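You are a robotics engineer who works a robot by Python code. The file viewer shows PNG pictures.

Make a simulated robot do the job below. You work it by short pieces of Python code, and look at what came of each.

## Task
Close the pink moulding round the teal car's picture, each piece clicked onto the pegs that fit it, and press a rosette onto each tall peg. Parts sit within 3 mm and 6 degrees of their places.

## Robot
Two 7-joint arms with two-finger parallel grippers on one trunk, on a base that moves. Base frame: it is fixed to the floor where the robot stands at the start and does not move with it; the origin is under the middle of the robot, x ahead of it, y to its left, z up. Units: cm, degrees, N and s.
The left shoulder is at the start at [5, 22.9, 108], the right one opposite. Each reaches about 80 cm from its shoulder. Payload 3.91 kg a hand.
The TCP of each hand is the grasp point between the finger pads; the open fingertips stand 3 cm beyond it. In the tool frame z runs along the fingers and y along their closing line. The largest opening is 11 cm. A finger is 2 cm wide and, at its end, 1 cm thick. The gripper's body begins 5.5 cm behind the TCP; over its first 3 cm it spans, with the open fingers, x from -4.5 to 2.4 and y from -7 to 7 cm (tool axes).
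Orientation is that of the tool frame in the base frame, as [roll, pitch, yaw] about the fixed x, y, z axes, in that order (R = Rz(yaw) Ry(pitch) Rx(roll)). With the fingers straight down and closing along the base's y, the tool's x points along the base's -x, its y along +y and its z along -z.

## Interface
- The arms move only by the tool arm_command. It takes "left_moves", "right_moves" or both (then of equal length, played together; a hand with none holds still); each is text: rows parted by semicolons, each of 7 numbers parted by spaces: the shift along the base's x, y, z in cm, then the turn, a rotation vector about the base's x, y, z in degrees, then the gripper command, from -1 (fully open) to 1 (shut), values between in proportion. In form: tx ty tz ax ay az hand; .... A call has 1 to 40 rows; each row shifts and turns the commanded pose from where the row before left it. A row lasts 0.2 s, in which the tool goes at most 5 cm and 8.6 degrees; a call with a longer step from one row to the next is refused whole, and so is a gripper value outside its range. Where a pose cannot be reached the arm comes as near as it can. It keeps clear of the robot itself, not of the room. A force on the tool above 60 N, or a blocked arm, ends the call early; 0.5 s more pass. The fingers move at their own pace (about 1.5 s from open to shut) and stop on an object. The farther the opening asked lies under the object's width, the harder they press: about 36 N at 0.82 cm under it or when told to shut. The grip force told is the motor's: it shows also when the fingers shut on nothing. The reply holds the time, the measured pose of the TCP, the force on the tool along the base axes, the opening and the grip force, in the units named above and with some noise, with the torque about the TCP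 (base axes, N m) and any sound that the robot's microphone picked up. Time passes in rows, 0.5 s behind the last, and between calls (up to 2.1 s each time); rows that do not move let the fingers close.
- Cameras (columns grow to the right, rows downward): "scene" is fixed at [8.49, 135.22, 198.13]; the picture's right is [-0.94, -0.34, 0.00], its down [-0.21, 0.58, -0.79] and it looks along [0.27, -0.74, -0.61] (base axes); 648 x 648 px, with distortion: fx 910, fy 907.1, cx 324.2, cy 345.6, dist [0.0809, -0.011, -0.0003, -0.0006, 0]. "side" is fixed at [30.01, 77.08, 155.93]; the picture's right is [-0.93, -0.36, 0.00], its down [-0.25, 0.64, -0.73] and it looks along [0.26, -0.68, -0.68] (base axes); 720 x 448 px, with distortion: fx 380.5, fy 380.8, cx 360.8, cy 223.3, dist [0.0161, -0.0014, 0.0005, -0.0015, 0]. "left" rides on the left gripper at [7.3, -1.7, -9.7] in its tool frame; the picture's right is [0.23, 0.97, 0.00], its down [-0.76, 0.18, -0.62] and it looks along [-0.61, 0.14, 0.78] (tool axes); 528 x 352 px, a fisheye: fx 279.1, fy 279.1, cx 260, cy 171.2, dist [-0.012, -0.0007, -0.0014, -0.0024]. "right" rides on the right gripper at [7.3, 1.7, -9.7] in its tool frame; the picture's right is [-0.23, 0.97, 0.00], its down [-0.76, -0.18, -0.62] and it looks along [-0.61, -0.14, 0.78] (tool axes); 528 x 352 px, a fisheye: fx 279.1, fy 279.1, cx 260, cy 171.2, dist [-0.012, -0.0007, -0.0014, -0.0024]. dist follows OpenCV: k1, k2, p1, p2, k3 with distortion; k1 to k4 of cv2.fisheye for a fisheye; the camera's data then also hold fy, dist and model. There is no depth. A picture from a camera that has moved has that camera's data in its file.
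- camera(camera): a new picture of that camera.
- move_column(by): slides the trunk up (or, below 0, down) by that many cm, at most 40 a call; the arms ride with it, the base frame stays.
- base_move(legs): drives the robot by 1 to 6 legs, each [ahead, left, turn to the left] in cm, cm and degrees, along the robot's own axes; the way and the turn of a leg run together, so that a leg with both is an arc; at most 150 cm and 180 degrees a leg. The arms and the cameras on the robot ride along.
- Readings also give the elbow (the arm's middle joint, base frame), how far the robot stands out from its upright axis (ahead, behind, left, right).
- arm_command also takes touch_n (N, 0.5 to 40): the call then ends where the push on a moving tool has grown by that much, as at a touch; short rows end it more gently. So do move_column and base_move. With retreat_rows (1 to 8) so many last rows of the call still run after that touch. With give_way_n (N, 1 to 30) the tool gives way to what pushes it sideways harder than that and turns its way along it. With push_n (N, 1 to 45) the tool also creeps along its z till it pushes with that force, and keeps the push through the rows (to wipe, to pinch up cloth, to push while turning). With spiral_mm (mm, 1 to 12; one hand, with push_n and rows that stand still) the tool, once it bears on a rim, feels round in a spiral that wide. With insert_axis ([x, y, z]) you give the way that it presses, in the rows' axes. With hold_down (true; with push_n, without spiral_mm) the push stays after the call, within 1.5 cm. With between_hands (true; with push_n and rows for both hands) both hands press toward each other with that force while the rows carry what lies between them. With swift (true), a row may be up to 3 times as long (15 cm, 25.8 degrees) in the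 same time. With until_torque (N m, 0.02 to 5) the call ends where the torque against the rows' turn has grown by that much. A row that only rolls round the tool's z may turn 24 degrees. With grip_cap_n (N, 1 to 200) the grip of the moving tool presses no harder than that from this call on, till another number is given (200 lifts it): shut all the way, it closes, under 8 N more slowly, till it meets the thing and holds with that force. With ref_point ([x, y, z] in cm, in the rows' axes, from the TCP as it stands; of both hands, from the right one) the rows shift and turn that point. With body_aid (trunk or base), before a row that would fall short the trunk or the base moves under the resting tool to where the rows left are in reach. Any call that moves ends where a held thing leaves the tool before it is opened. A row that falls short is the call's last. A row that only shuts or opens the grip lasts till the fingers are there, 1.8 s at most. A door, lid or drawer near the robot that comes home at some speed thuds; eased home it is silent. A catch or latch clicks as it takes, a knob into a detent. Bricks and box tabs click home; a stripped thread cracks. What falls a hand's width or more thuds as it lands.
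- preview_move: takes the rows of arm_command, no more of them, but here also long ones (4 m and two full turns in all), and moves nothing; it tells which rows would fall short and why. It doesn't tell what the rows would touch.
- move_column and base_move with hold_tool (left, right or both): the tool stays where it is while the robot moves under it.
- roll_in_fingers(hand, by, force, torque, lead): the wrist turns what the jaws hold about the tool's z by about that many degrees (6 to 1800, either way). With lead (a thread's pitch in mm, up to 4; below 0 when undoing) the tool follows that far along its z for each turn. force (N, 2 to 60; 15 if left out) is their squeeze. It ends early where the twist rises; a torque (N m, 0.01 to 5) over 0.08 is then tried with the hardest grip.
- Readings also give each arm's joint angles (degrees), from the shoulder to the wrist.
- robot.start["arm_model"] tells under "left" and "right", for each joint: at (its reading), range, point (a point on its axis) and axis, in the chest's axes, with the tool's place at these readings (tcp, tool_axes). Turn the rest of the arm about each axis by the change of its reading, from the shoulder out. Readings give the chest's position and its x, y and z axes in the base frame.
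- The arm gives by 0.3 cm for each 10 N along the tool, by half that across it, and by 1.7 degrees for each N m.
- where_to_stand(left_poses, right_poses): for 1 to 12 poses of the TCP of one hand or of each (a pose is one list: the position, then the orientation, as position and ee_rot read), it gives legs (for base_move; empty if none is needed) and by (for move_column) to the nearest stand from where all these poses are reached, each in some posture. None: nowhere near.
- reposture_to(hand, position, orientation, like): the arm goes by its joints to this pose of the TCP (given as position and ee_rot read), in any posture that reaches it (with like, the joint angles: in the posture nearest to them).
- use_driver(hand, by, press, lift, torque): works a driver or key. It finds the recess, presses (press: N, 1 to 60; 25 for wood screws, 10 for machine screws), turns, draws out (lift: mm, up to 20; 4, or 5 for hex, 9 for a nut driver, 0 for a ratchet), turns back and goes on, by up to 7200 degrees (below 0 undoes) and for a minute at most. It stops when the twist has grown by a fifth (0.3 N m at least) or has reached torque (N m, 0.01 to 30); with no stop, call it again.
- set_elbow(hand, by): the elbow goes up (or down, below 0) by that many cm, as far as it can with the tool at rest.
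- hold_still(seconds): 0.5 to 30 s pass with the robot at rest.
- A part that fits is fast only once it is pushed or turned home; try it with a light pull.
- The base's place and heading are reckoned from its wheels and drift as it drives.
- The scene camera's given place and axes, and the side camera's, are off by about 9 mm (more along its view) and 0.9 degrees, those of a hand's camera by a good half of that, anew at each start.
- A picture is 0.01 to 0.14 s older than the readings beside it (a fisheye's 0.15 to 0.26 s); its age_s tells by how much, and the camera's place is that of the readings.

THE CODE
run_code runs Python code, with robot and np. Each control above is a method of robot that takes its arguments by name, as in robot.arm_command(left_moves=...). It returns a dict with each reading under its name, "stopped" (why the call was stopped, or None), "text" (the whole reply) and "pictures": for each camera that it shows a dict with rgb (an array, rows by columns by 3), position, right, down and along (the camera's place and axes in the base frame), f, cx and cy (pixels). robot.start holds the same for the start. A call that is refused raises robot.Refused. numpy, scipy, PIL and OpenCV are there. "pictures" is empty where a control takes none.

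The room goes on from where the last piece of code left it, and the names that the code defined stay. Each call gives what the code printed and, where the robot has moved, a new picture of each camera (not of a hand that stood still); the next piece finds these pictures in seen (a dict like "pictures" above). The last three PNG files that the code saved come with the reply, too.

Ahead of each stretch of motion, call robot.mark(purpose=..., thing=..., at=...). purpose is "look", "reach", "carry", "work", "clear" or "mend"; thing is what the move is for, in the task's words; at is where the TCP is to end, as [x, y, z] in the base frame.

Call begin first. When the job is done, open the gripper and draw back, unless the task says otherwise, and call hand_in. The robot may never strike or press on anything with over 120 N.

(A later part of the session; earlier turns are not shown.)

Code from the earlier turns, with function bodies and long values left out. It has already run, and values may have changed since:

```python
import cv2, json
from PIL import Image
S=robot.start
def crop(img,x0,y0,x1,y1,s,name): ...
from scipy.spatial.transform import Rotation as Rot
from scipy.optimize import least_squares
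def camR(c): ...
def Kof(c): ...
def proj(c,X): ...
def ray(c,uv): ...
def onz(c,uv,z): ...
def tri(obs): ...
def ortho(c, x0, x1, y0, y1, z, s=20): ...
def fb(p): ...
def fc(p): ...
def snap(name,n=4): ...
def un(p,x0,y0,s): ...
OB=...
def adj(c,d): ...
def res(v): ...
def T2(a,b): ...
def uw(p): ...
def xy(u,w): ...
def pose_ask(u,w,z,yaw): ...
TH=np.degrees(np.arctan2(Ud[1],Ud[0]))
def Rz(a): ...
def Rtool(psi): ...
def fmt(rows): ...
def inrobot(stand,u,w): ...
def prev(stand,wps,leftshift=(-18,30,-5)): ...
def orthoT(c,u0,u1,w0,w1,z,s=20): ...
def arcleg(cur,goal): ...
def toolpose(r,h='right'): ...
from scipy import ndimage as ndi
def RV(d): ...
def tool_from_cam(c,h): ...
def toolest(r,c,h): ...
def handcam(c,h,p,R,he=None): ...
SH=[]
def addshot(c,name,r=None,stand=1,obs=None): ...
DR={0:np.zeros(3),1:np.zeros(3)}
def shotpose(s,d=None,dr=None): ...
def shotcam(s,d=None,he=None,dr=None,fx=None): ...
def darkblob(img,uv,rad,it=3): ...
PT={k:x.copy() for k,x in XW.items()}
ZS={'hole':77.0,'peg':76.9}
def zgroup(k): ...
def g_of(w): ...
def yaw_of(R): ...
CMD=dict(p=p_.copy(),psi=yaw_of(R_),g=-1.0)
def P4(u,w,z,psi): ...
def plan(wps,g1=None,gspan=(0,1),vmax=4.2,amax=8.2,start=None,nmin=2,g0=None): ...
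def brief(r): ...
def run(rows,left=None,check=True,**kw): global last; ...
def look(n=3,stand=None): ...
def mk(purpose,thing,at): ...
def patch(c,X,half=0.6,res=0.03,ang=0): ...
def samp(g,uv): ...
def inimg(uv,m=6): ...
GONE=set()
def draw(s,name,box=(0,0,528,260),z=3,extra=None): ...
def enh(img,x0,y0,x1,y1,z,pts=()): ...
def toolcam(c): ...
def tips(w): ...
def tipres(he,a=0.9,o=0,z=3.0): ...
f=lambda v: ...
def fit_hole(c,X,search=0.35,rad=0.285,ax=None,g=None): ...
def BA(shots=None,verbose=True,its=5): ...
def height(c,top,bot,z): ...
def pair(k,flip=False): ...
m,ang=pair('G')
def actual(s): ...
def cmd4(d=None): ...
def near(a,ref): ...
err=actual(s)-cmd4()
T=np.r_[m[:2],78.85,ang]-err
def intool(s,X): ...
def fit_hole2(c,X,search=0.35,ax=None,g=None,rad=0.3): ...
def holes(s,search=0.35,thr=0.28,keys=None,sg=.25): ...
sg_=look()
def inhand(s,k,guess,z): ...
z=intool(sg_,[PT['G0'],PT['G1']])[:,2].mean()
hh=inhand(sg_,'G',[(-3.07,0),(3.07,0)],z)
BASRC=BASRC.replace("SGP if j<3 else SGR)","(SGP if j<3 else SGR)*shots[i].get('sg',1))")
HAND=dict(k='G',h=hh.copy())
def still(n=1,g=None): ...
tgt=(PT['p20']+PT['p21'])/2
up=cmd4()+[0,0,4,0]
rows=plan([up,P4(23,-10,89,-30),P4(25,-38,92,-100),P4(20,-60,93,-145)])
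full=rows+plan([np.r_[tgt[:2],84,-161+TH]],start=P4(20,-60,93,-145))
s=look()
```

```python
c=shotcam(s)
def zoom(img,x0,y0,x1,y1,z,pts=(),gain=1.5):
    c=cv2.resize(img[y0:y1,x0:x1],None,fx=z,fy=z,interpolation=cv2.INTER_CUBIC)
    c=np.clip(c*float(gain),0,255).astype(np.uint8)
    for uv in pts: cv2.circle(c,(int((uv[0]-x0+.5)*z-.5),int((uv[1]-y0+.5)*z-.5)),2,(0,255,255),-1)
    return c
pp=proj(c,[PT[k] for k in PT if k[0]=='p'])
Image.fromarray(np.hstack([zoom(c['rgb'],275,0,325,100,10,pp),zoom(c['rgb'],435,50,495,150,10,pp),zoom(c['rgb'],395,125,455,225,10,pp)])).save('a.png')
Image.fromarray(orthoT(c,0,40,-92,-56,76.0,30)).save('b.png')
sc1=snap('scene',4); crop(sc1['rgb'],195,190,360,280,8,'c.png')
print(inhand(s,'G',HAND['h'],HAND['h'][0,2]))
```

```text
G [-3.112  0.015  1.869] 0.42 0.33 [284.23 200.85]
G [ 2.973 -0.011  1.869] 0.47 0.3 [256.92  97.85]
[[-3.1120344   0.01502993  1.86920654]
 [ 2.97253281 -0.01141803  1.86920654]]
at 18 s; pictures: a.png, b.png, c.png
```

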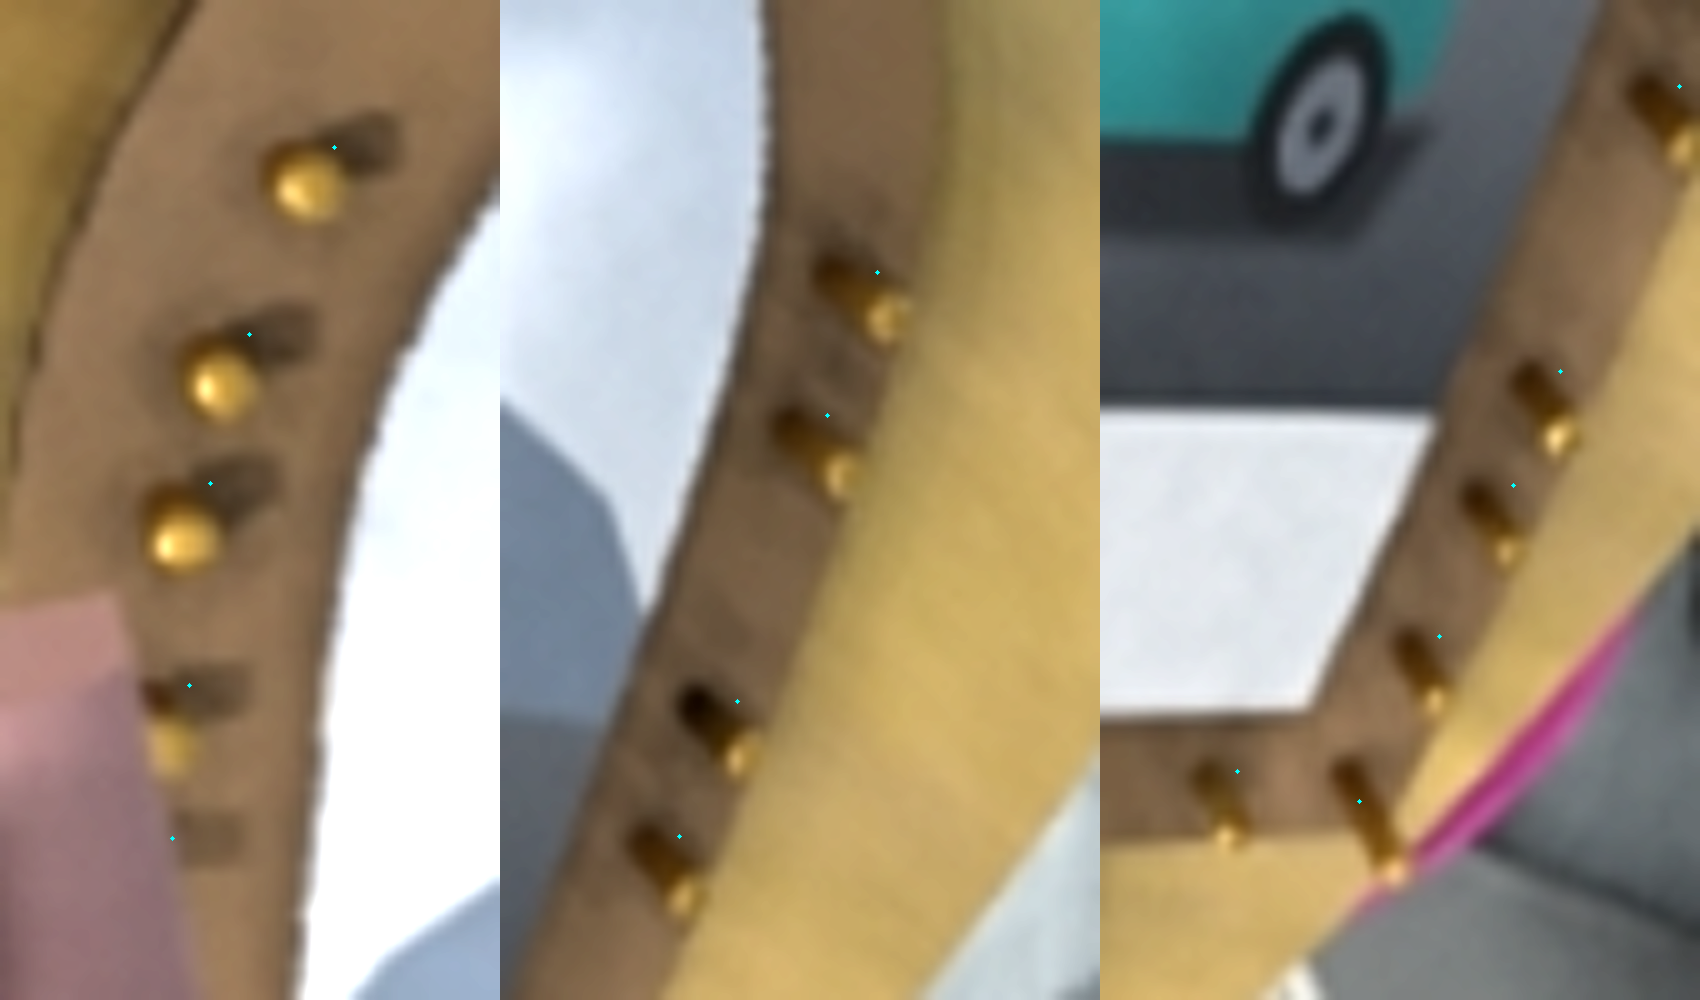

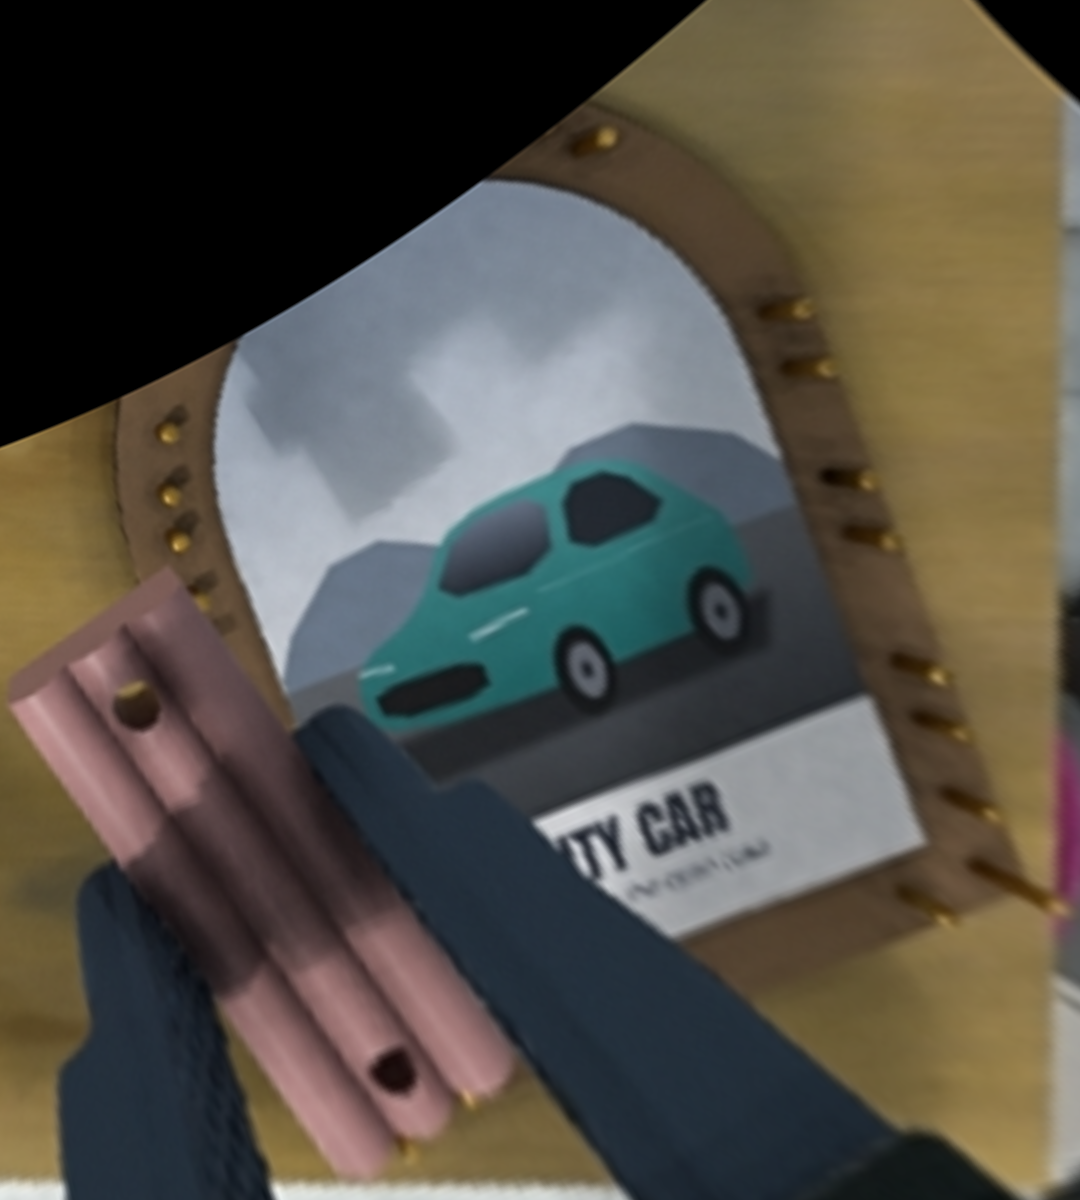

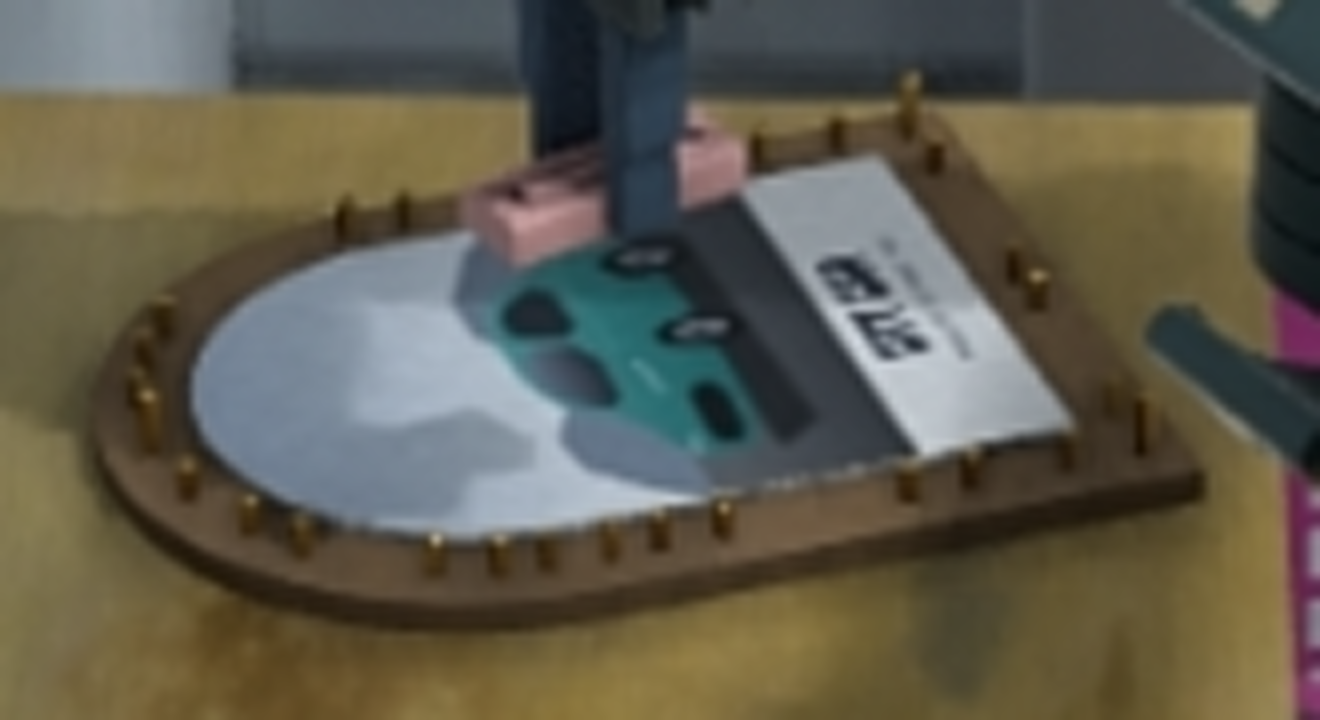

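```python
S9=s
def pegness(img):
    f=img.astype(float)+4; return 1-f[...,2]/f[...,0]
pn=pegness(c['rgb']); pv=np.repeat(np.clip((pn-.35)/.5*255,0,255).astype(np.uint8)[...,None],3,2)
Image.fromarray(np.hstack([zoom(pv,275,0,325,100,8,gain=1),zoom(pv,435,50,495,150,8,gain=1),zoom(pv,395,125,455,225,8,gain=1)])).save('a.png')
def blue(c): return ndi.spline_filter(c['rgb'][...,2].astype(float))
def holes(s,search=0.35,thr=0.28,keys=None,sg=.25):
    c=shotcam(s); g=blue(c); out={}
    for k in (keys or [k for k in PT if k[0].isupper() and k[0]!='R' and k[0] not in GONE]):
        u=proj(c,PT[k])[0]
        if not inimg(u,9) or hidden(s,PT[k]): continue
        uv,sc_,d,R_=fit_hole2(c,PT[k],search,g=g,rad=.32)
        if sc_>thr: s['obs'][k]=(uv,sg); out[k]=(float(round(sc_,2)),np.round(d,2).tolist())
        else: s['obs'].pop(k,None)
    return out
def inhand(s,k,guess,z,search=.45):
    c=toolcam(s['c']); out=[]; g=blue(c)
    for X in guess:
        X=np.array([X[0],X[1],z]); uv,sc_,d,R_=fit_hole2(c,X,search,g=g,rad=.32); out.append(X+np.r_[d,0]); print(k,np.round(out[-1],3),round(sc_,2),round(R_,2),np.round(uv,2))
    return np.array(out)
def occmask(s):
    if 'mask' in s: return s['mask']
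    tc=toolcam(s['c']); m=np.zeros((352,528),np.uint8); w=s['w']/2
    def hull(pts):
        cv2.fillConvexPoly(m,cv2.convexHull(np.round(proj(tc,pts)).astype(np.int32)),1)
    for sg in(-1,1):
        for z0,z1,t in[(3,.8,1.15),(.9,-2,1.85),(-2,-5,1.9)]:
            hull([(x,sg*(w+y),z) for x in(-1,1.03) for y in(0,t) for z in(z0,z1)])
    cv2.fillPoly(m,[np.array([(0,352),(60,270),(75,258),(110,272),(250,266),(400,238),(460,215),(500,215),(528,260),(528,352)],np.int32)],1)
    if s.get('held') is not None:
        hull([(x,y,z) for x,y in s['held'][0] for z in s['held'][1]])
    s['mask']=m; return m
def hidden(s,X,rad=.45):
    c=shotcam(s); m=occmask(s); X=np.array(X)
    uv=np.round(proj(c,X+np.array([(0,0,0),(rad,0,0),(-rad,0,0),(0,rad,0),(0,-rad,0)]))).astype(int)
    if not all(inimg(u,2) for u in uv): return True
    return bool(m[uv[:,1],uv[:,0]].any())
def outline(h,ext=1.0,hw=1.5):
    if len(h)==1: return [(h[0][0]+a,h[0][1]+b) for a in(-2,2) for b in(-1.55,1.55)]
    return [(x,h[:,1].mean()+b) for x in(h[:,0].min()-ext,h[:,0].max()+ext) for b in(-hw,hw)]
zt=HAND['h'][0,2]; hh=inhand(S9,'G',HAND['h'],zt); inhand(sg_,'G',HAND['h'],zt)
S9['held']=(outline(hh),(zt,zt+1.2)); im=S9['c']['rgb'].copy(); im[occmask(S9)>0]//=2; crop(im,0,0,528,352,2,'b.png')
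```

```text
G [-3.112  0.016  1.869] 0.48 0.33 [284.25 200.85]
G [ 2.987 -0.004  1.869] 0.46 0.31 [257.01  97.51]
G [-3.115  0.034  1.869] 0.54 0.33 [284.58 200.83]
G [3.031 0.02  1.869] 0.54 0.33 [257.32  96.43]
at 18 s; pictures: a.png, b.png
```

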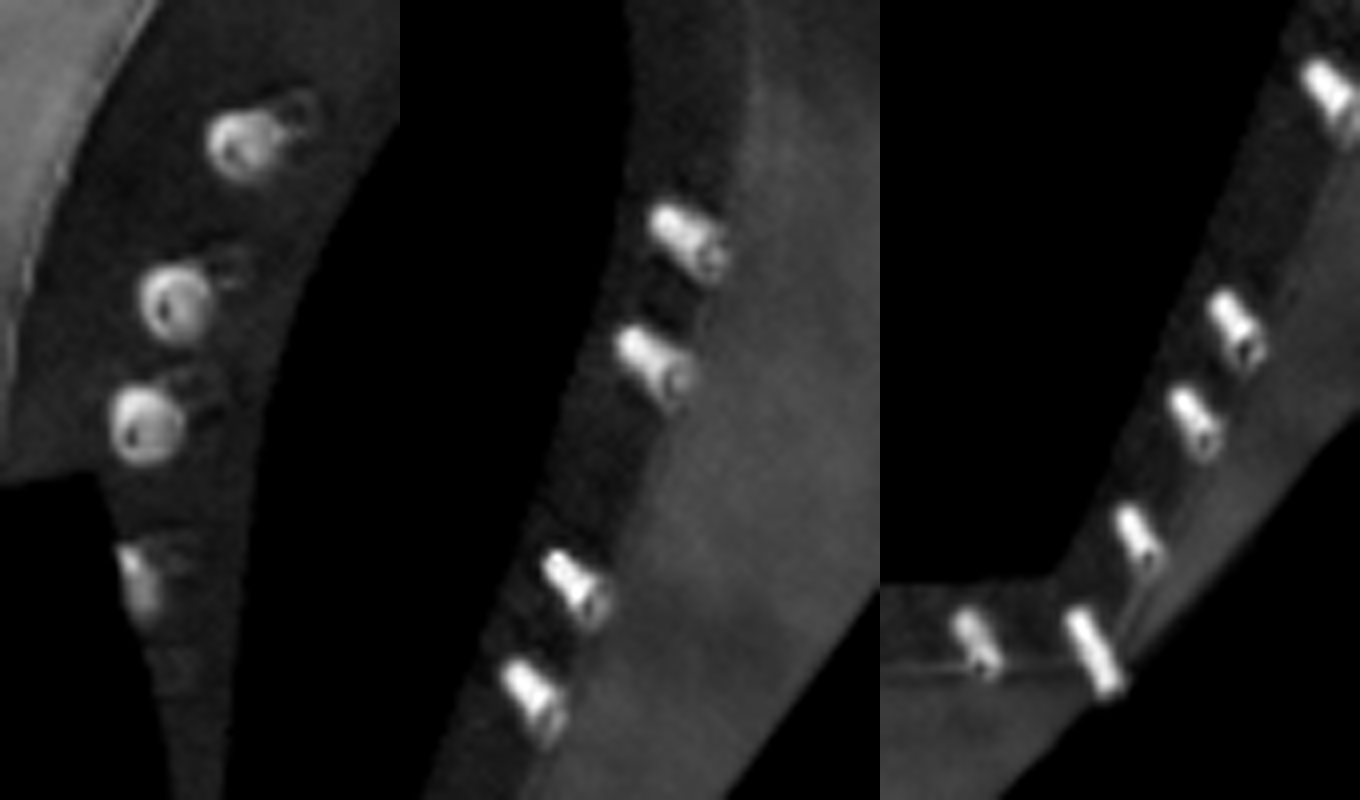

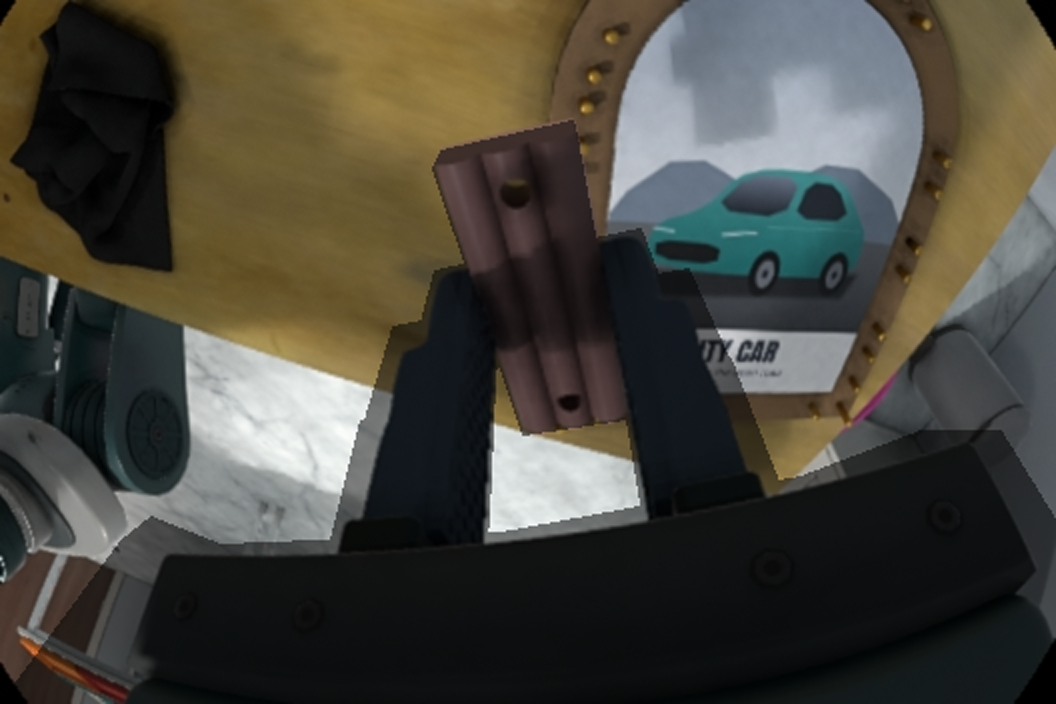

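```python
TALL=('p0','p11','p24'); PH={'short':1.15,'tall':2.1}; PR=.27
def fit_peg(c,X,h,search=.5,pn=None,free=False,mask=None):
    pn=pegness(c['rgb']) if pn is None else pn
    e=proj(c,[X+[0,0,h/2],X-[0,0,h/2]]); dist=np.linalg.norm(X-c['position']); ppc=279/dist; m=(search+.55)*ppc+2
    x0,y0=np.maximum(np.floor(e.min(0)-m),0).astype(int); x1,y1=np.minimum(np.ceil(e.max(0)+m),[527,351]).astype(int)
    Y,Xg=np.mgrid[y0:y1+1,x0:x1+1]; ok=np.ones(Y.size,bool) if mask is None else mask[Y.ravel(),Xg.ravel()]==0
    rs=ray(c,np.c_[Xg.ravel(),Y.ravel()][ok]); I=np.clip((pn[Y,Xg].ravel()[ok]-.46)/(.60-.46),0,1); o=c['position']; sl=rs[:,:2]/rs[:,2:]
    def model(dx,dy,h=h,r=PR):
        a=X[:2]+[dx,dy]; zb=X[2]-h/2; zt=X[2]+h/2-r
        p0=o[:2]+sl*(zb-o[2])-a; t=np.clip(-(p0*sl).sum(1)/np.maximum((sl*sl).sum(1),1e-9),0,zt-zb); d1=np.linalg.norm(p0+sl*t[:,None],axis=1)
        v=np.r_[a,zt]-o; d2=np.linalg.norm(v-rs*(rs@v)[:,None],axis=1)
        return 1/(1+np.exp(np.clip((np.minimum(d1,d2)-r)*ppc/.4,-30,30)))
    a=np.arange(-search,search+1e-6,.1); G=[(x,y) for x in a for y in a]; cost=[((model(*g)-I)**2).sum() for g in G]; b=G[int(np.argmin(cost))]
    so=least_squares(lambda v:model(*v)-I,np.r_[b,h,PR+.02] if free else np.r_[b],diff_step=None) if free else least_squares(lambda v:model(v[0],v[1],h,PR+.025)-I,np.r_[b])
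    M=model(*so.x[:2]); q=(M*I).sum()/M.sum()
    return proj(c,X+np.r_[so.x[:2],0])[0],q,so.x
COV=set()
def pegs(s,search=.4,free=False,thr=.7):
    c=shotcam(s); pn=pegness(c['rgb']); out={}
    for i in range(29):
        k='p%d'%i
        if k in COV or k not in PT: continue
        h=PH['tall' if k in TALL else 'short']; X=PT[k]
        if hidden(s,X+[0,0,h/2-.2],.4) or hidden(s,X-[0,0,h/2],.4): s['obs'].pop(k,None); continue
        uv,q,v=fit_peg(c,X,h,search,pn,free,occmask(s)); d=X-c['position']; tilt=np.degrees(np.arctan2(np.hypot(*d[:2]),-d[2]))
        if q>thr: s['obs'][k]=(uv,.25+tilt/150); out[k]=(float(round(q,2)),np.round(v,2).tolist(),int(tilt))
        else: s['obs'].pop(k,None)
    return out
for i in (9,10): PT['p%d'%i]=onz(shotcam(SH[0]),OB['scene']['p%d'%i],ZS['peg'])[0]
PT['p11']=onz(shotcam(SH[0]),un((128,368),195,190,7),PT['p24'][2])[0]
print(pegs(S9,.7)); BA(); print(pegs(S9,.2,True))
```

```text
{'p0': (0.79, [-0.04, -0.47], 54), 'p1': (0.85, [-0.51, -0.49], 52), 'p2': (0.86, [-0.54, -0.44], 50), 'p3': (0.84, [-0.44, -0.36], 49), 'p4': (0.89, [-0.34, -0.34], 47), 'p5': (0.85, [-0.4, -0.24], 46), 'p6': (0.91, [-0.34, -0.32], 44), 'p7': (0.9, [-0.37, -0.08], 44), 'p8': (0.9, [-0.4, 0.16], 39), 'p15': (0.88, [-0.38, 0.01], 10), 'p16': (0.9, [-0.48, -0.05], 12), 'p17': (0.91, [-0.52, -0.09], 14), 'p28': (0.86, [-0.49, -0.41], 52)}
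cost 165.3 nobs 538 right HE [ 0.16 -0.42  0.82  0.35  0.37  0.4 ] +- [0.06 0.04 0.08 0.06 0.09 0.12]
DR {0: [0.31, 0.15, -0.73], 1: [0.0, 0.0, 0.0]} Z {'hole': (76.82, 0.1), 'peg': (76.73, 0.13)}
8 right 12 rms 0.08 d [-0.04 -0.06 -0.03  0.01  0.01 -0.04] []
9 right 13 rms 0.14 d [ 0.03  0.01 -0.06  0.03 -0.01  0.01] []
{'p0': (0.8, [0.01, 0.04, 1.85, 0.31], 54), 'p1': (0.83, [-0.04, -0.22, 1.47, 0.31], 52), 'p2': (0.85, [-0.04, -0.14, 1.37, 0.32], 51), 'p3': (0.82, [-0.01, -0.15, 1.38, 0.32], 50), 'p4': (0.88, [0.02, -0.12, 1.41, 0.33], 47), 'p5': (0.84, [0.01, -0.07, 1.37, 0.31], 46), 'p6': (0.89, [0.05, -0.14, 1.43, 0.36], 45), 'p7': (0.89, [0.04, -0.09, 1.35, 0.36], 44), 'p8': (0.89, [0.04, -0.03, 1.1, 0.37], 38), 'p15': (0.86, [-0.01, -0.03, 0.41, 0.39], 10), 'p17': (0.9, [-0.02, -0.04, 0.93, 0.4], 15), 'p28': (0.85, [-0.02, -0.12, 1.4, 0.3], 52)}
at 18 s; pictures: none, as the robot has not moved
```

```python
ZS['post']=ZS['peg']-.55
_zg=zgroup
def zgroup(k):
    if k[0]=='f': return 'post'
    if k in TALL: return 'tall'
    if k in('D0','K0','L0'): return 'block'
    if k[0]=='h': return 'fblock' if k[1] in 'DKL' else 'fhole'
    return _zg(k)
ZS['tall']=PT['p24'][2]; ZS['block']=PT['L0'][2]
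def lum(c): return ndi.spline_filter(c['rgb'].astype(float)@[.3,.59,.11])
FT={}
def poster_poly():
    P_=np.array([PT['p%d'%i][:2] for i in range(29)]); return P_
def addfeat(s,n=30):
    c=shotcam(s); sc_=15; u0,u1,w0,w1=2,38,-88,-58; z=ZS['post']
    o=orthoT(c,u0,u1,w0,w1,z,sc_); cm=dict(c); cm['rgb']=np.where(occmask(s)>0,0,255).astype(np.uint8); vis=orthoT(cm,u0,u1,w0,w1,z,sc_)>250
    pol=uw(poster_poly()); m=np.zeros(o.shape[:2],np.uint8); cv2.fillConvexPoly(m,cv2.convexHull(np.c_[(w1-pol[:,1])*sc_,(u1-pol[:,0])*sc_].astype(np.int32)),1)
    m=ndi.distance_transform_edt(m)>2.6*sc_; m&=ndi.distance_transform_edt(vis)>1.3*sc_
    Ug=u1-(np.arange(m.shape[0])+.5)/sc_; m&=(Ug[:,None]<27)
    for k in FT:
        a=uw(PT[k]); cv2.circle(m.view(np.uint8),(int((w1-a[1])*sc_),int((u1-a[0])*sc_)),int(1.2*sc_),0,-1)
    g=cv2.cvtColor(o,cv2.COLOR_RGB2GRAY); ev=cv2.cornerMinEigenVal(g,9)
    f=cv2.goodFeaturesToTrack(g,n,.03,1.3*sc_,mask=m.astype(np.uint8),blockSize=9); new=[]
    for x,y in ([] if f is None else f.reshape(-1,2)):
        if ev[int(y),int(x)]<4e-4: continue
        X=np.r_[xy(u1-(y+.5)/sc_,w1-(x+.5)/sc_),z]; k='f%d'%len(FT); PT[k]=X; FT[k]=s; s['obs'][k]=(proj(c,X)[0],.15); new.append(k)
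    return new
def feats(s,search=.5,thr=.93):
    c=shotcam(s); g=lum(c); a=np.arange(-.8,.81,.05); G=np.stack(np.meshgrid(a,a),-1).reshape(-1,2); G3=np.c_[G,np.zeros(len(G))]; W=np.exp(-(G**2).sum(1)/(2*.45**2)); out={}; cache={}
    for k,r in FT.items():
        if r is s: continue
        s['obs'].pop(k,None)
        if hidden(s,PT[k],1.0): continue
        if id(r) not in cache: cr=shotcam(r); cache[id(r)]=(cr,lum(cr))
        cr,gr=cache[id(r)]; Xr=onz(cr,r['obs'][k][0],ZS['post'])[0]; T=samp(gr,proj(cr,Xr+G3))
        T=T-(T*W).sum()/W.sum(); T/=np.sqrt((T*T*W).sum())
        def ncc(d):
            I=samp(g,proj(c,PT[k]+np.r_[d,0]+G3)); I=I-(I*W).sum()/W.sum(); return I/np.sqrt((I*I*W).sum()+1e-6)
        b=np.arange(-search,search+1e-6,.125); D=[(x,y) for x in b for y in b]; d0=D[int(np.argmax([(ncc(d)*T*W).sum() for d in D]))]
        so=least_squares(lambda d:(ncc(d)-T)*np.sqrt(W),np.array(d0)+1e-3); q=1-so.cost
        if q>thr and np.abs(so.x).max()<search+.15: s['obs'][k]=(proj(c,PT[k]+np.r_[so.x,0])[0],.25); out[k]=(float(round(q,3)),np.round(so.x,2).tolist())
    return out
print(addfeat(S9)); draw(S9,'a.png',(250,0,528,240),4)
def hover(k,a,b,h,z,ref):
    # tool pose that puts held holes h over pegs a,b
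    d=PT[a]-PT[b]; e=h[0]-h[1]; psi=near(np.degrees(np.arctan2(d[1],d[0])-np.arctan2(e[1],-e[0])),ref)
    m=(PT[a]+PT[b])/2-Rtool(psi)@h.mean(0); return np.r_[m[:2],z,psi]
T=hover('G','p21','p20',HAND['h'],86,CMD['psi']); print(T,uw(T),T[3]-TH, actual(S9)-cmd4())
rows=plan([T],vmax=3,amax=5)
run(rows+still(2)); s=look(); s['held']=S9['held']; print(pegs(s,.4)); print(feats(s)); BA(); draw(s,'b.png')
```

```text
['f0', 'f1', 'f2', 'f3', 'f4', 'f5', 'f6', 'f7', 'f8', 'f9', 'f10', 'f11', 'f12', 'f13', 'f14', 'f15', 'f16', 'f17', 'f18']
[  74.69078011  -42.32633513   86.         -139.57827017] [ 14.18456629 -64.59013266] -158.83379429068646 [ 0.08905177 -0.05591156  0.11278341  0.15756348]
Traceback (most recent call last):
  File "code27", line 51, in <module>
    run(rows+still(2)); s=look(); s['held']=S9['held']; print(pegs(s,.4)); print(feats(s)); BA(); draw(s,'b.png')
    ~~~^^^^^^^^^^^^^^^
  File "code14", line 38, in run
    if t!='every row is in reach': raise Exception(t)
                                   ^^^^^^^^^^^^^^^^^^
Exception: right hand would fall short: row 3, 4, 5, 6 (row 3: joint 2, 6 at its end (1 is at the shoulder); short by 1.1 cm and 1.0 degrees; another posture of the arm reaches the last pose; with body_aid the robot looks for a place from which the rows are in reach)
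at 18 s; pictures: scene, side, a.png
```

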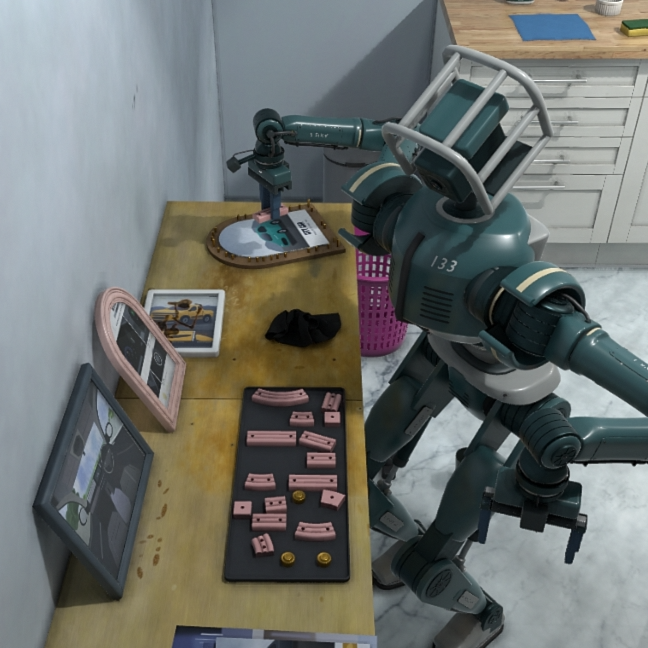

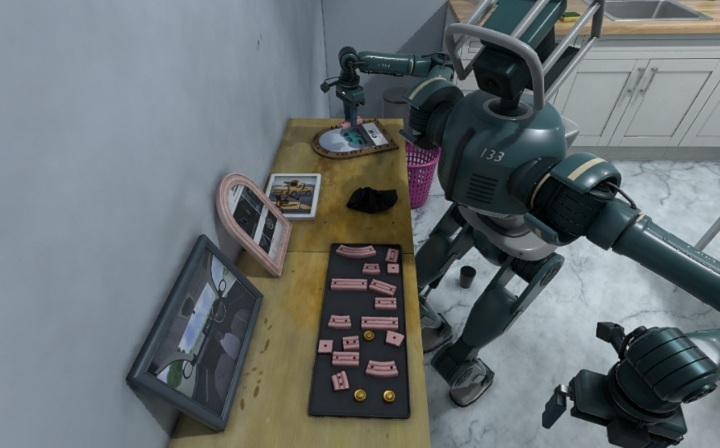

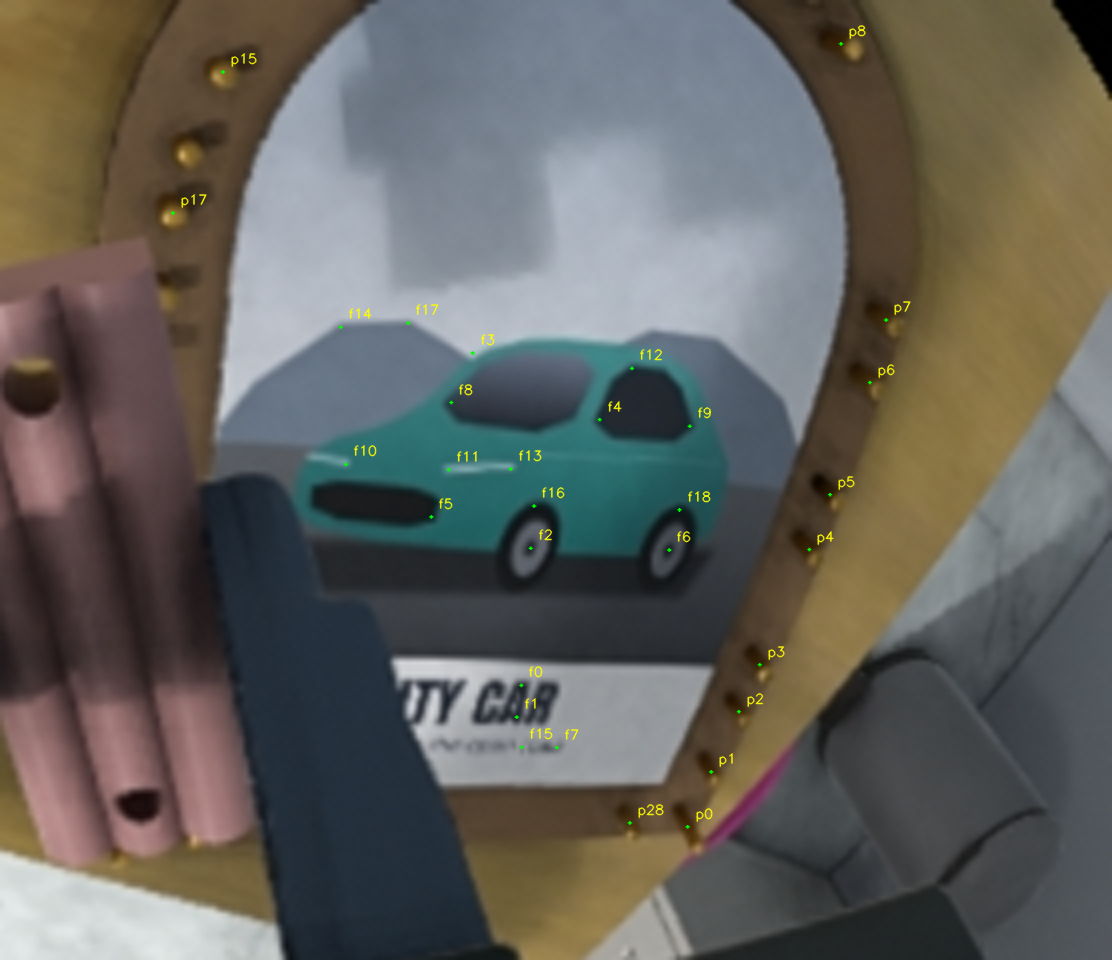

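```python
AM=S['arm_model']['right']; AT=np.array(AM['at']); RG=np.array(AM['range']); AP=np.array(AM['point']); AX=np.array(AM['axis']); AX/=np.linalg.norm(AX,axis=1)[:,None]
def fk(q):
    R=np.eye(3); t=np.zeros(3); el=None
    for i in range(7):
        if i==3: el=R@AP[3]+t
        Q=RV(AX[i]*(q[i]-AT[i])); t=R@(AP[i]-Q@AP[i])+t; R=R@Q
    return R@np.array(AM['tcp'])+t,R@np.array(AM['tool_axes']).T,el
BASE=dict(p=np.array([27.8,-7.25,108.]),h=52.25)
def fkw(q,cz=108.):
    p,R,el=fk(q); Q=Rz(BASE['h']); o=np.r_[BASE['p'][:2],cz]; return Q@p+o,Q@R,Q@el+o
for t in SH[6:]: print(np.round(fkw(t['q'])[0]-shotpose(t)[0],2),np.round(Rot.from_matrix(fkw(t['q'])[1]@shotpose(t)[1].T).as_rotvec(degrees=True),2))
def ik(T,ez,q0,base=None):
    b=base or BASE; Q=Rz(b['h']); p=(T[:3]-b['p'])@Q; R=Q.T@Rtool(T[3])
    def f(q):
        pp,RR,el=fk(q); return np.r_[pp-p,Rot.from_matrix(RR@R.T).as_rotvec()*20,(el[2]-ez)*.5]
    so=least_squares(f,q0); return so.x,so.cost
q0=np.array(last['right_joint angles'])
for nm,T in [('G',P4(14.2,-64.6,79.3,-159)),('H',P4(8.2,-66.8,79.3,-159)),('L',P4(4.4,-68,79.3,-159)),('J',P4(6.3,-73.8,79.3,-249)),('E',P4(9.6,-82,79.3,-249)),('D',P4(11.8,-87,79.3,-249))]:
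    q=q0
    for ez in (-12,-6,0,5,10,15):
        q,cst=ik(T,ez,q0); print(nm,ez,np.round(q),round(cst,2))
```

```text
[-0.09  0.1  -0.03] [ 0.13 -0.05  0.25]
[ 0.05  0.15 -0.17] [ 0.07 -0.12 -0.02]
[-0.03  0.12  0.  ] [0.06 0.   0.14]
[-0.03  0.12 -0.44] [-0.13  0.06  0.01]
G -12 [ 115.  156. -104.  113. -112.   96.  -30.] 0.0
G -6 [ 102.  153. -107.  113. -104.   84.  -26.] 0.0
G 0 [  89.  150. -109.  113.  -97.   72.  -24.] 0.0
G 5 [  77.  146. -110.  113.  -90.   61.  -23.] 0.0
G 10 [  63.  142. -110.  113.  -81.   48.  -25.] 0.0
G 15 [  44.  137. -108.  113.  -66.   33.  -32.] 0.0
H -12 [ 113.  166.  -99.  113. -112.   96.  -40.] 0.0
H -6 [ 101.  163. -104.  113. -104.   84.  -36.] 0.0
H 0 [  89.  160. -109.  113.  -97.   72.  -34.] 0.0
H 5 [  78.  156. -112.  113.  -90.   61.  -33.] 0.0
H 10 [  66.  151. -115.  113.  -82.   48.  -35.] 0.0
H 15 [  49.  144. -117.  113.  -66.   33.  -41.] 0.0
L -12 [ 113.  171.  -97.  112. -112.   96.  -47.] 0.0
L -6 [ 101.  169. -103.  112. -104.   84.  -43.] 0.0
L 0 [  89.  166. -109.  112.  -96.   72.  -41.] 0.0
L 5 [  78.  162. -114.  112.  -90.   61.  -40.] 0.0
L 10 [  67.  157. -118.  112.  -81.   48.  -41.] 0.0
L 15 [  52.  149. -122.  112.  -65.   33.  -49.] 0.0
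J -12 [ 114.  163.  -94.   98. -112.   96.   37.] 0.0
J -6 [ 101.  161. -102.   98. -102.   84.   40.] 0.0
J 0 [  89.  158. -108.   98.  -91.   71.   42.] 0.0
J 5 [  78.  154. -114.   98.  -82.   60.   41.] 0.0
J 10 [  65.  148. -119.   98.  -68.   48.   37.] 0.0
J 15 [  44.  138. -124.   98.  -35.   32.   17.] 0.0
E -12 [ 118.  148.  -91.   72. -117.   96.   25.] 0.0
E -6 [ 103.  147. -101.   72.  -99.   84.   29.] 0.0
E 0 [  88.  143. -110.   72.  -82.   71.   29.] 0.0
E 5 [  74.  138. -118.   72.  -64.   59.   25.] 0.0
E 10 [  53.  129. -128.   72.  -29.   46.    9.] 0.0
E 15 [  34.  123. -129.   75.    0.   40.   -8.] 1.44
D -12 [ 126.  135.  -83.   50. -131.   97.   12.] 0.0
D -6 [ 106.  135. -100.   50.  -99.   84.   18.] 0.0
D 0 [  87.  131. -117.   50.  -69.   70.   17.] 0.0
D 5 [  65.  121. -134.   50.  -28.   57.    5.] 0.0
D 10 [  45.  116. -138.   56.    0.   50.   -7.] 1.19
D 15 [  40.  118. -134.   62.    0.   46.   -7.] 6.21
at 18 s; pictures: none, as the robot has not moved
```

```python
TG=dict(A=('p7','p8'),B=('p1','p2'),C=('p9','p10'),D=('p0',),E=('p27','p28'),F=('p3','p4'),G=('p20','p21'),H=('p22','p23'),I=('p12','p13'),J=('p25','p26'),K=('p11',),L=('p24',),M=('p18','p19'),N=('p5','p6'),O=('p14','p15'),Q=('p16','p17'))
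src={k:uw(np.mean([PT[j] for j in(k+'0',k+'1') if j in PT],0)) for k in TG}; dst={k:uw(np.mean([PT[j] for j in TG[k]],0)) for k in TG}
ros=uw(onz(shotcam(SH[5]),[un(p,40,0,5) for p in[(787,284),(1061,594),(1196,483)]],76.6)); print(ros)
for i in range(3): src['R%d'%(i+1)]=ros[i]
def margin(st,pt,z,ez=-2,cz=108):
    u,w,h=st; hr=np.radians(h); dx=pt[0]-u; dy=pt[1]-w
    X=dx*np.cos(hr)+dy*np.sin(hr)-5; Y=-dx*np.sin(hr)+dy*np.cos(hr)+22.9; Z=z+19-cz
    d=np.hypot(X,Y); a=np.sqrt(31.07**2-ez**2); b=np.sqrt(30.06**2-(Z-ez)**2)
    ca=np.clip((a*a+d*d-b*b)/(2*a*d),-1,1); j2=-(np.degrees(np.arctan2(Y,X))-np.degrees(np.arccos(ca)))
    return np.minimum(np.minimum(j2+23,147-j2)/3,np.minimum(a+b-d,60.5-np.hypot(d,Z))-1)
Us,Ws,Hs=np.meshgrid(np.arange(-34,-17.9,1.),np.arange(-25,6,1.),np.arange(-5,41,2.),indexing='ij'); ST=(Us.ravel(),Ws.ravel(),Hs.ravel())
MS={k:margin(ST,src[k],79) for k in src}; MD={k:margin(ST,dst[k],79.5) for k in dst}
for k in TG:
    m=np.minimum(MS[k],MD[k]); i=m.argmax(); print(k,np.round(src[k],1),np.round(dst[k],1),'best',[float(x[i]) for x in ST],round(m[i],1),'now',np.round([margin((-18.4,-16.1,33),src[k],79),margin((-18.4,-16.1,33),dst[k],79.5)],1))
for a in('R1','R2','R3'):
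    for k in 'DKL':
        m=np.minimum(MS[a],MD[k]); i=m.argmax(); print(a,k,[float(x[i]) for x in ST],round(m[i],1))
for grp in ['GHJ','GHJL','GHJE','GHJEB','GHJEBDF','GHE','ABCDEFN','ABCDFKN','IOQM','IOQMK','IOQMKC','GHJLMIOQ','GHJLM']:
    m=np.min([np.minimum(MS[k],MD[k]) for k in grp],0); i=m.argmax(); print(grp,[float(x[i]) for x in ST],round(m[i],1))
```

```text
[[12.77993985 14.74836136]
 [14.42797589 28.29715166]
 [ 8.5164422  28.39133708]]
A [ 16.9 -12.1] [ 32.3 -78.3] best [-18.0, -25.0, 31.0] 8.8 now [22.4  1.7]
B [  6.7 -10. ] [ 14.9 -86.9] best [-23.0, -25.0, 23.0] 9.4 now [16.1  1.9]
C [12.5 -5.5] [ 35.4 -72.4] best [-18.0, -25.0, 37.0] 10.6 now [16.6  4.3]
D [ 6.6 -5.4] [ 11.4 -88.1] best [-26.0, -25.0, 25.0] 8.5 now [13.7  1.7]
E [18.2 -0.1] [  9.2 -82.3] best [-25.0, -18.0, 21.0] 9.0 now [15.2  1.8]
F [9.5 1. ] [ 20.2 -84.9] best [-21.0, -24.0, 31.0] 7.8 now [11.9  2. ]
G [18.8  5.6] [ 14.2 -64.6] best [-25.0, -7.0, 19.0] 11.7 now [12.1 -0.2]
H [8.8 5.7] [  7.9 -67. ] best [-32.0, -9.0, 21.0] 11.3 now [ 9.2 -3.8]
I [19.9 11.2] [ 32.5 -64.7] best [-19.0, -15.0, 35.0] 10.4 now [ 8.8 11.2]
J [10.4 11.4] [  6.1 -74.1] best [-31.0, -11.0, 25.0] 8.3 now [ 6.8 -3. ]
K [ 7.  15.5] [ 35.2 -67.7] best [-18.0, -15.0, 39.0] 6.4 now [3.5 7.7]
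L [22.7 17.8] [  4.1 -67.6] best [-22.0, 1.0, 17.0] 8.1 now [ 2.7 -6. ]
M [17.  16.7] [ 19.6 -62.6] best [-25.0, -6.0, 29.0] 9.9 now [4.7 3.2]
N [17.9 20.5] [ 26.  -82.8] best [-18.0, -18.0, 39.0] 2.4 now [1.6 1.4]
O [10.  22.6] [ 27.8 -62. ] best [-22.0, -8.0, 39.0] 8.2 now [-0.9  8.3]
Q [18.8 25.7] [ 23.  -61.6] best [-19.0, -1.0, 31.0] 8.0 now [-4.9  5.3]
R1 D [-23.0, -21.0, 37.0] 4.3
R1 K [-18.0, -16.0, 39.0] 7.7
R1 L [-27.0, -2.0, 19.0] 9.0
R2 D [-18.0, -14.0, 39.0] -1.7
R2 K [-18.0, -10.0, 39.0] 3.3
R2 L [-26.0, 1.0, 27.0] 5.9
R3 D [-18.0, -14.0, 39.0] -1.7
R3 K [-18.0, -9.0, 39.0] 2.5
R3 L [-28.0, 0.0, 29.0] 6.0
GHJ [-31.0, -11.0, 25.0] 8.3
GHJL [-22.0, -4.0, 19.0] 5.6
GHJE [-27.0, -15.0, 25.0] 5.2
GHJEB [-28.0, -21.0, 29.0] 3.1
GHJEBDF [-27.0, -21.0, 29.0] 2.6
GHE [-26.0, -16.0, 21.0] 6.4
ABCDEFN [-18.0, -16.0, 33.0] 1.5
ABCDFKN [-18.0, -18.0, 39.0] 2.2
IOQM [-18.0, -6.0, 31.0] 4.6
IOQMK [-19.0, -10.0, 35.0] 2.9
IOQMKC [-18.0, -12.0, 35.0] 1.4
GHJLMIOQ [-18.0, -3.0, 23.0] 2.2
GHJLM [-22.0, -4.0, 19.0] 5.6
at 18 s; pictures: none, as the robot has not moved
```

```python
Us,Ws,Hs=np.meshgrid(np.arange(-34,-18.4,.5),np.arange(-25,6,.5),np.arange(-5,41,1.),indexing='ij'); ST=(Us.ravel(),Ws.ravel(),Hs.ravel())
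MS={k:margin(ST,src[k],79) for k in src}; MD={k:margin(ST,dst[k],79.5) for k in dst}
def best(ss,dd):
    m=np.min([MS[k] for k in ss]+[MD[k] for k in dd],0); i=m.argmax(); print(ss,dd,[float(x[i]) for x in ST],round(m[i],1),{k:float(round(MS[k][i],1)) for k in ss},{k:float(round(MD[k][i],1)) for k in dd})
best('GHJLIOQ','GHJLIOQ'); best('GHJL','GHJL'); best(['R2','R3'],'KL'); best(['R2','R1'],'KL'); best(['R2','R3','O','Q'],'KLOQ'); best(['R2','R3','O','Q'],'LOQ'); best(['R2','O','Q'],'KOQ'); best('ABCDEFNMK','ABCDEFNMK')
cl=shotcam(SH[5]); print('strip',uw(onz(cl,[(325,40),(386,25)],1)),'cable',uw(onz(cl,[(312,38),(400,10),(352,85)],0)),'hammer',uw(onz(cl,(386,106),1)),'lamp',uw(onz(cl,(493,124),1)))
```

```text
GHJLIOQ GHJLIOQ [-18.5, -3.5, 23.0] 2.2 {'G': 15.2, 'H': 12.4, 'J': 9.8, 'L': 8.1, 'I': 12.0, 'O': 3.4, 'Q': 2.4} {'G': 6.7, 'H': 4.0, 'J': 6.0, 'L': 2.2, 'I': 2.4, 'O': 7.4, 'Q': 10.6}
GHJL GHJL [-22.0, -3.5, 19.0] 5.7 {'G': 13.8, 'H': 12.2, 'J': 9.2, 'L': 6.0} {'G': 10.6, 'H': 7.7, 'J': 5.7, 'L': 5.8}
['R2', 'R3'] KL [-18.5, -5.5, 27.0] -0.3 {'R2': 0.6, 'R3': -0.3} {'K': 0.0, 'L': -0.1}
['R2', 'R1'] KL [-18.5, -5.5, 26.0] -0.0 {'R2': 0.1, 'R1': 8.6} {'K': -0.0, 'L': 0.3}
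['R2', 'R3', 'O', 'Q'] KLOQ [-18.5, -5.5, 27.0] -0.3 {'R2': 0.6, 'R3': -0.3, 'O': 3.9, 'Q': 3.0} {'K': 0.0, 'L': -0.1, 'O': 9.0, 'Q': 9.0}
['R2', 'R3', 'O', 'Q'] LOQ [-20.0, 0.5, 26.0] 3.4 {'R2': 4.7, 'R3': 3.6, 'O': 7.3, 'Q': 6.8} {'L': 3.5, 'O': 3.4, 'Q': 6.5}
['R2', 'O', 'Q'] KOQ [-19.0, -10.5, 39.0] 3.0 {'R2': 3.1, 'O': 6.2, 'Q': 4.1} {'K': 3.0, 'O': 6.0, 'Q': 3.0}
ABCDEFNMK ABCDEFNMK [-18.5, -16.5, 34.0] 1.3 {'A': 22.6, 'B': 16.3, 'C': 16.8, 'D': 13.9, 'E': 15.5, 'F': 12.1, 'N': 1.9, 'M': 5.0, 'K': 3.7} {'A': 1.9, 'B': 2.1, 'C': 4.5, 'D': 1.8, 'E': 1.3, 'F': 2.2, 'N': 1.5, 'M': 2.7, 'K': 7.9}
strip [[ -6.70216463  49.29380614]
 [-33.3508817   60.76367171]] cable [[ -2.9765427   45.2971017 ]
 [-43.70546143  59.40239608]
 [ -3.55427464  74.58272622]] hammer [[-11.30472626  94.69722866]] lamp [[-69.57085105 155.63551288]]
at 18 s; pictures: none, as the robot has not moved
```

```python
goal=[*xy(-18.6,-3.5),23+TH]; leg=arcleg([27.8,-7.25,52.25],goal); print(goal,leg)
mk('carry','long straight moulding piece',np.r_[T[:2],79.3])
last=robot.base_move(legs=[leg],hold_tool='right'); brief(last); print(last['robot x, y, heading'],last['chest position'],last['chest axes'])
DR[2]=np.zeros(3); STAND=2
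s=look(); s['held']=S9['held']; s['sg']=1.5
print(feats(s,1.0)); print(pegs(s,.6)); BA(); draw(s,'a.png')
```

```text
[np.float64(23.593867492351574), np.float64(4.534497303032055), np.float64(42.25552412520298)] [5.806389020025955, 11.101773682344174, -9.994475874797018]
time_s 20.9 | position [79.07, -35.55, 93.09] | ee_rot [-179.9, -0.2, 54.5] | ft_force [0.2, 0.1, -0.1] | wrist_torque [0.04, 0.02, -0.01] | grip_width 2.86 | finger_force 36.1 | joint angles [90.8, 124.2, -83.9, 92.3, -90.0, 96.7, -43.7] | elbow [49.43, -39.04, 108.41]
   > stops so far: 1
[24.04, 4.41, 42.9] [23.66, 4.46, 108.48] [[0.7354, 0.6776, 0.0003], [-0.6776, 0.7354, 0.0001], [-0.0002, -0.0002, 1.0]]
{'f0': (0.977, [0.2, 0.25]), 'f1': (0.961, [0.22, 0.24]), 'f2': (0.991, [0.21, 0.28]), 'f3': (0.998, [0.2, 0.33]), 'f4': (0.998, [0.22, 0.31]), 'f5': (0.996, [0.18, 0.29]), 'f6': (0.988, [0.26, 0.28]), 'f7': (0.956, [0.26, 0.2]), 'f8': (0.998, [0.19, 0.32]), 'f9': (0.995, [0.25, 0.3]), 'f10': (0.99, [0.14, 0.33]), 'f11': (0.943, [0.2, 0.33]), 'f12': (0.999, [0.22, 0.32]), 'f13': (0.96, [0.24, 0.28]), 'f14': (0.999, [0.16, 0.34]), 'f16': (0.997, [0.2, 0.29]), 'f17': (0.998, [0.19, 0.35]), 'f18': (0.987, [0.24, 0.3])}
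{'p0': (0.81, [0.26, 0.22], 54), 'p1': (0.86, [0.24, 0.12], 53), 'p2': (0.84, [0.24, 0.11], 51), 'p3': (0.83, [0.28, 0.12], 50), 'p4': (0.87, [0.29, 0.24], 48), 'p5': (0.85, [0.31, 0.27], 47), 'p6': (0.9, [0.31, 0.22], 45), 'p7': (0.89, [0.32, 0.29], 44), 'p8': (0.89, [0.3, 0.38], 38), 'p15': (0.88, [0.14, 0.38], 11), 'p16': (0.87, [0.13, 0.35], 13), 'p17': (0.91, [0.12, 0.35], 16), 'p28': (0.84, [0.2, 0.13], 53)}
cost 178.2 nobs 638 right HE [ 0.17 -0.42  0.82  0.36  0.38  0.41] +- [0.06 0.04 0.08 0.06 0.09 0.12]
DR {0: [0.31, 0.15, -0.72], 1: [0.0, 0.0, 0.0], 2: [0.04, 0.01, -0.29]} Z {'hole': (76.82, 0.1), 'peg': (76.77, 0.13), 'post': (76.32, 2.1), 'tall': (77.25, 0.25), 'block': (76.88, 0.11)}
9 right 31 rms 0.14 d [ 0.03  0.01 -0.03  0.03 -0.01  0.02] []
10 right 31 rms 0.13 d [ 0.    0.   -0.11  0.03  0.   -0.  ] []
at 21 s; pictures: scene, right, left, side, a.png
```

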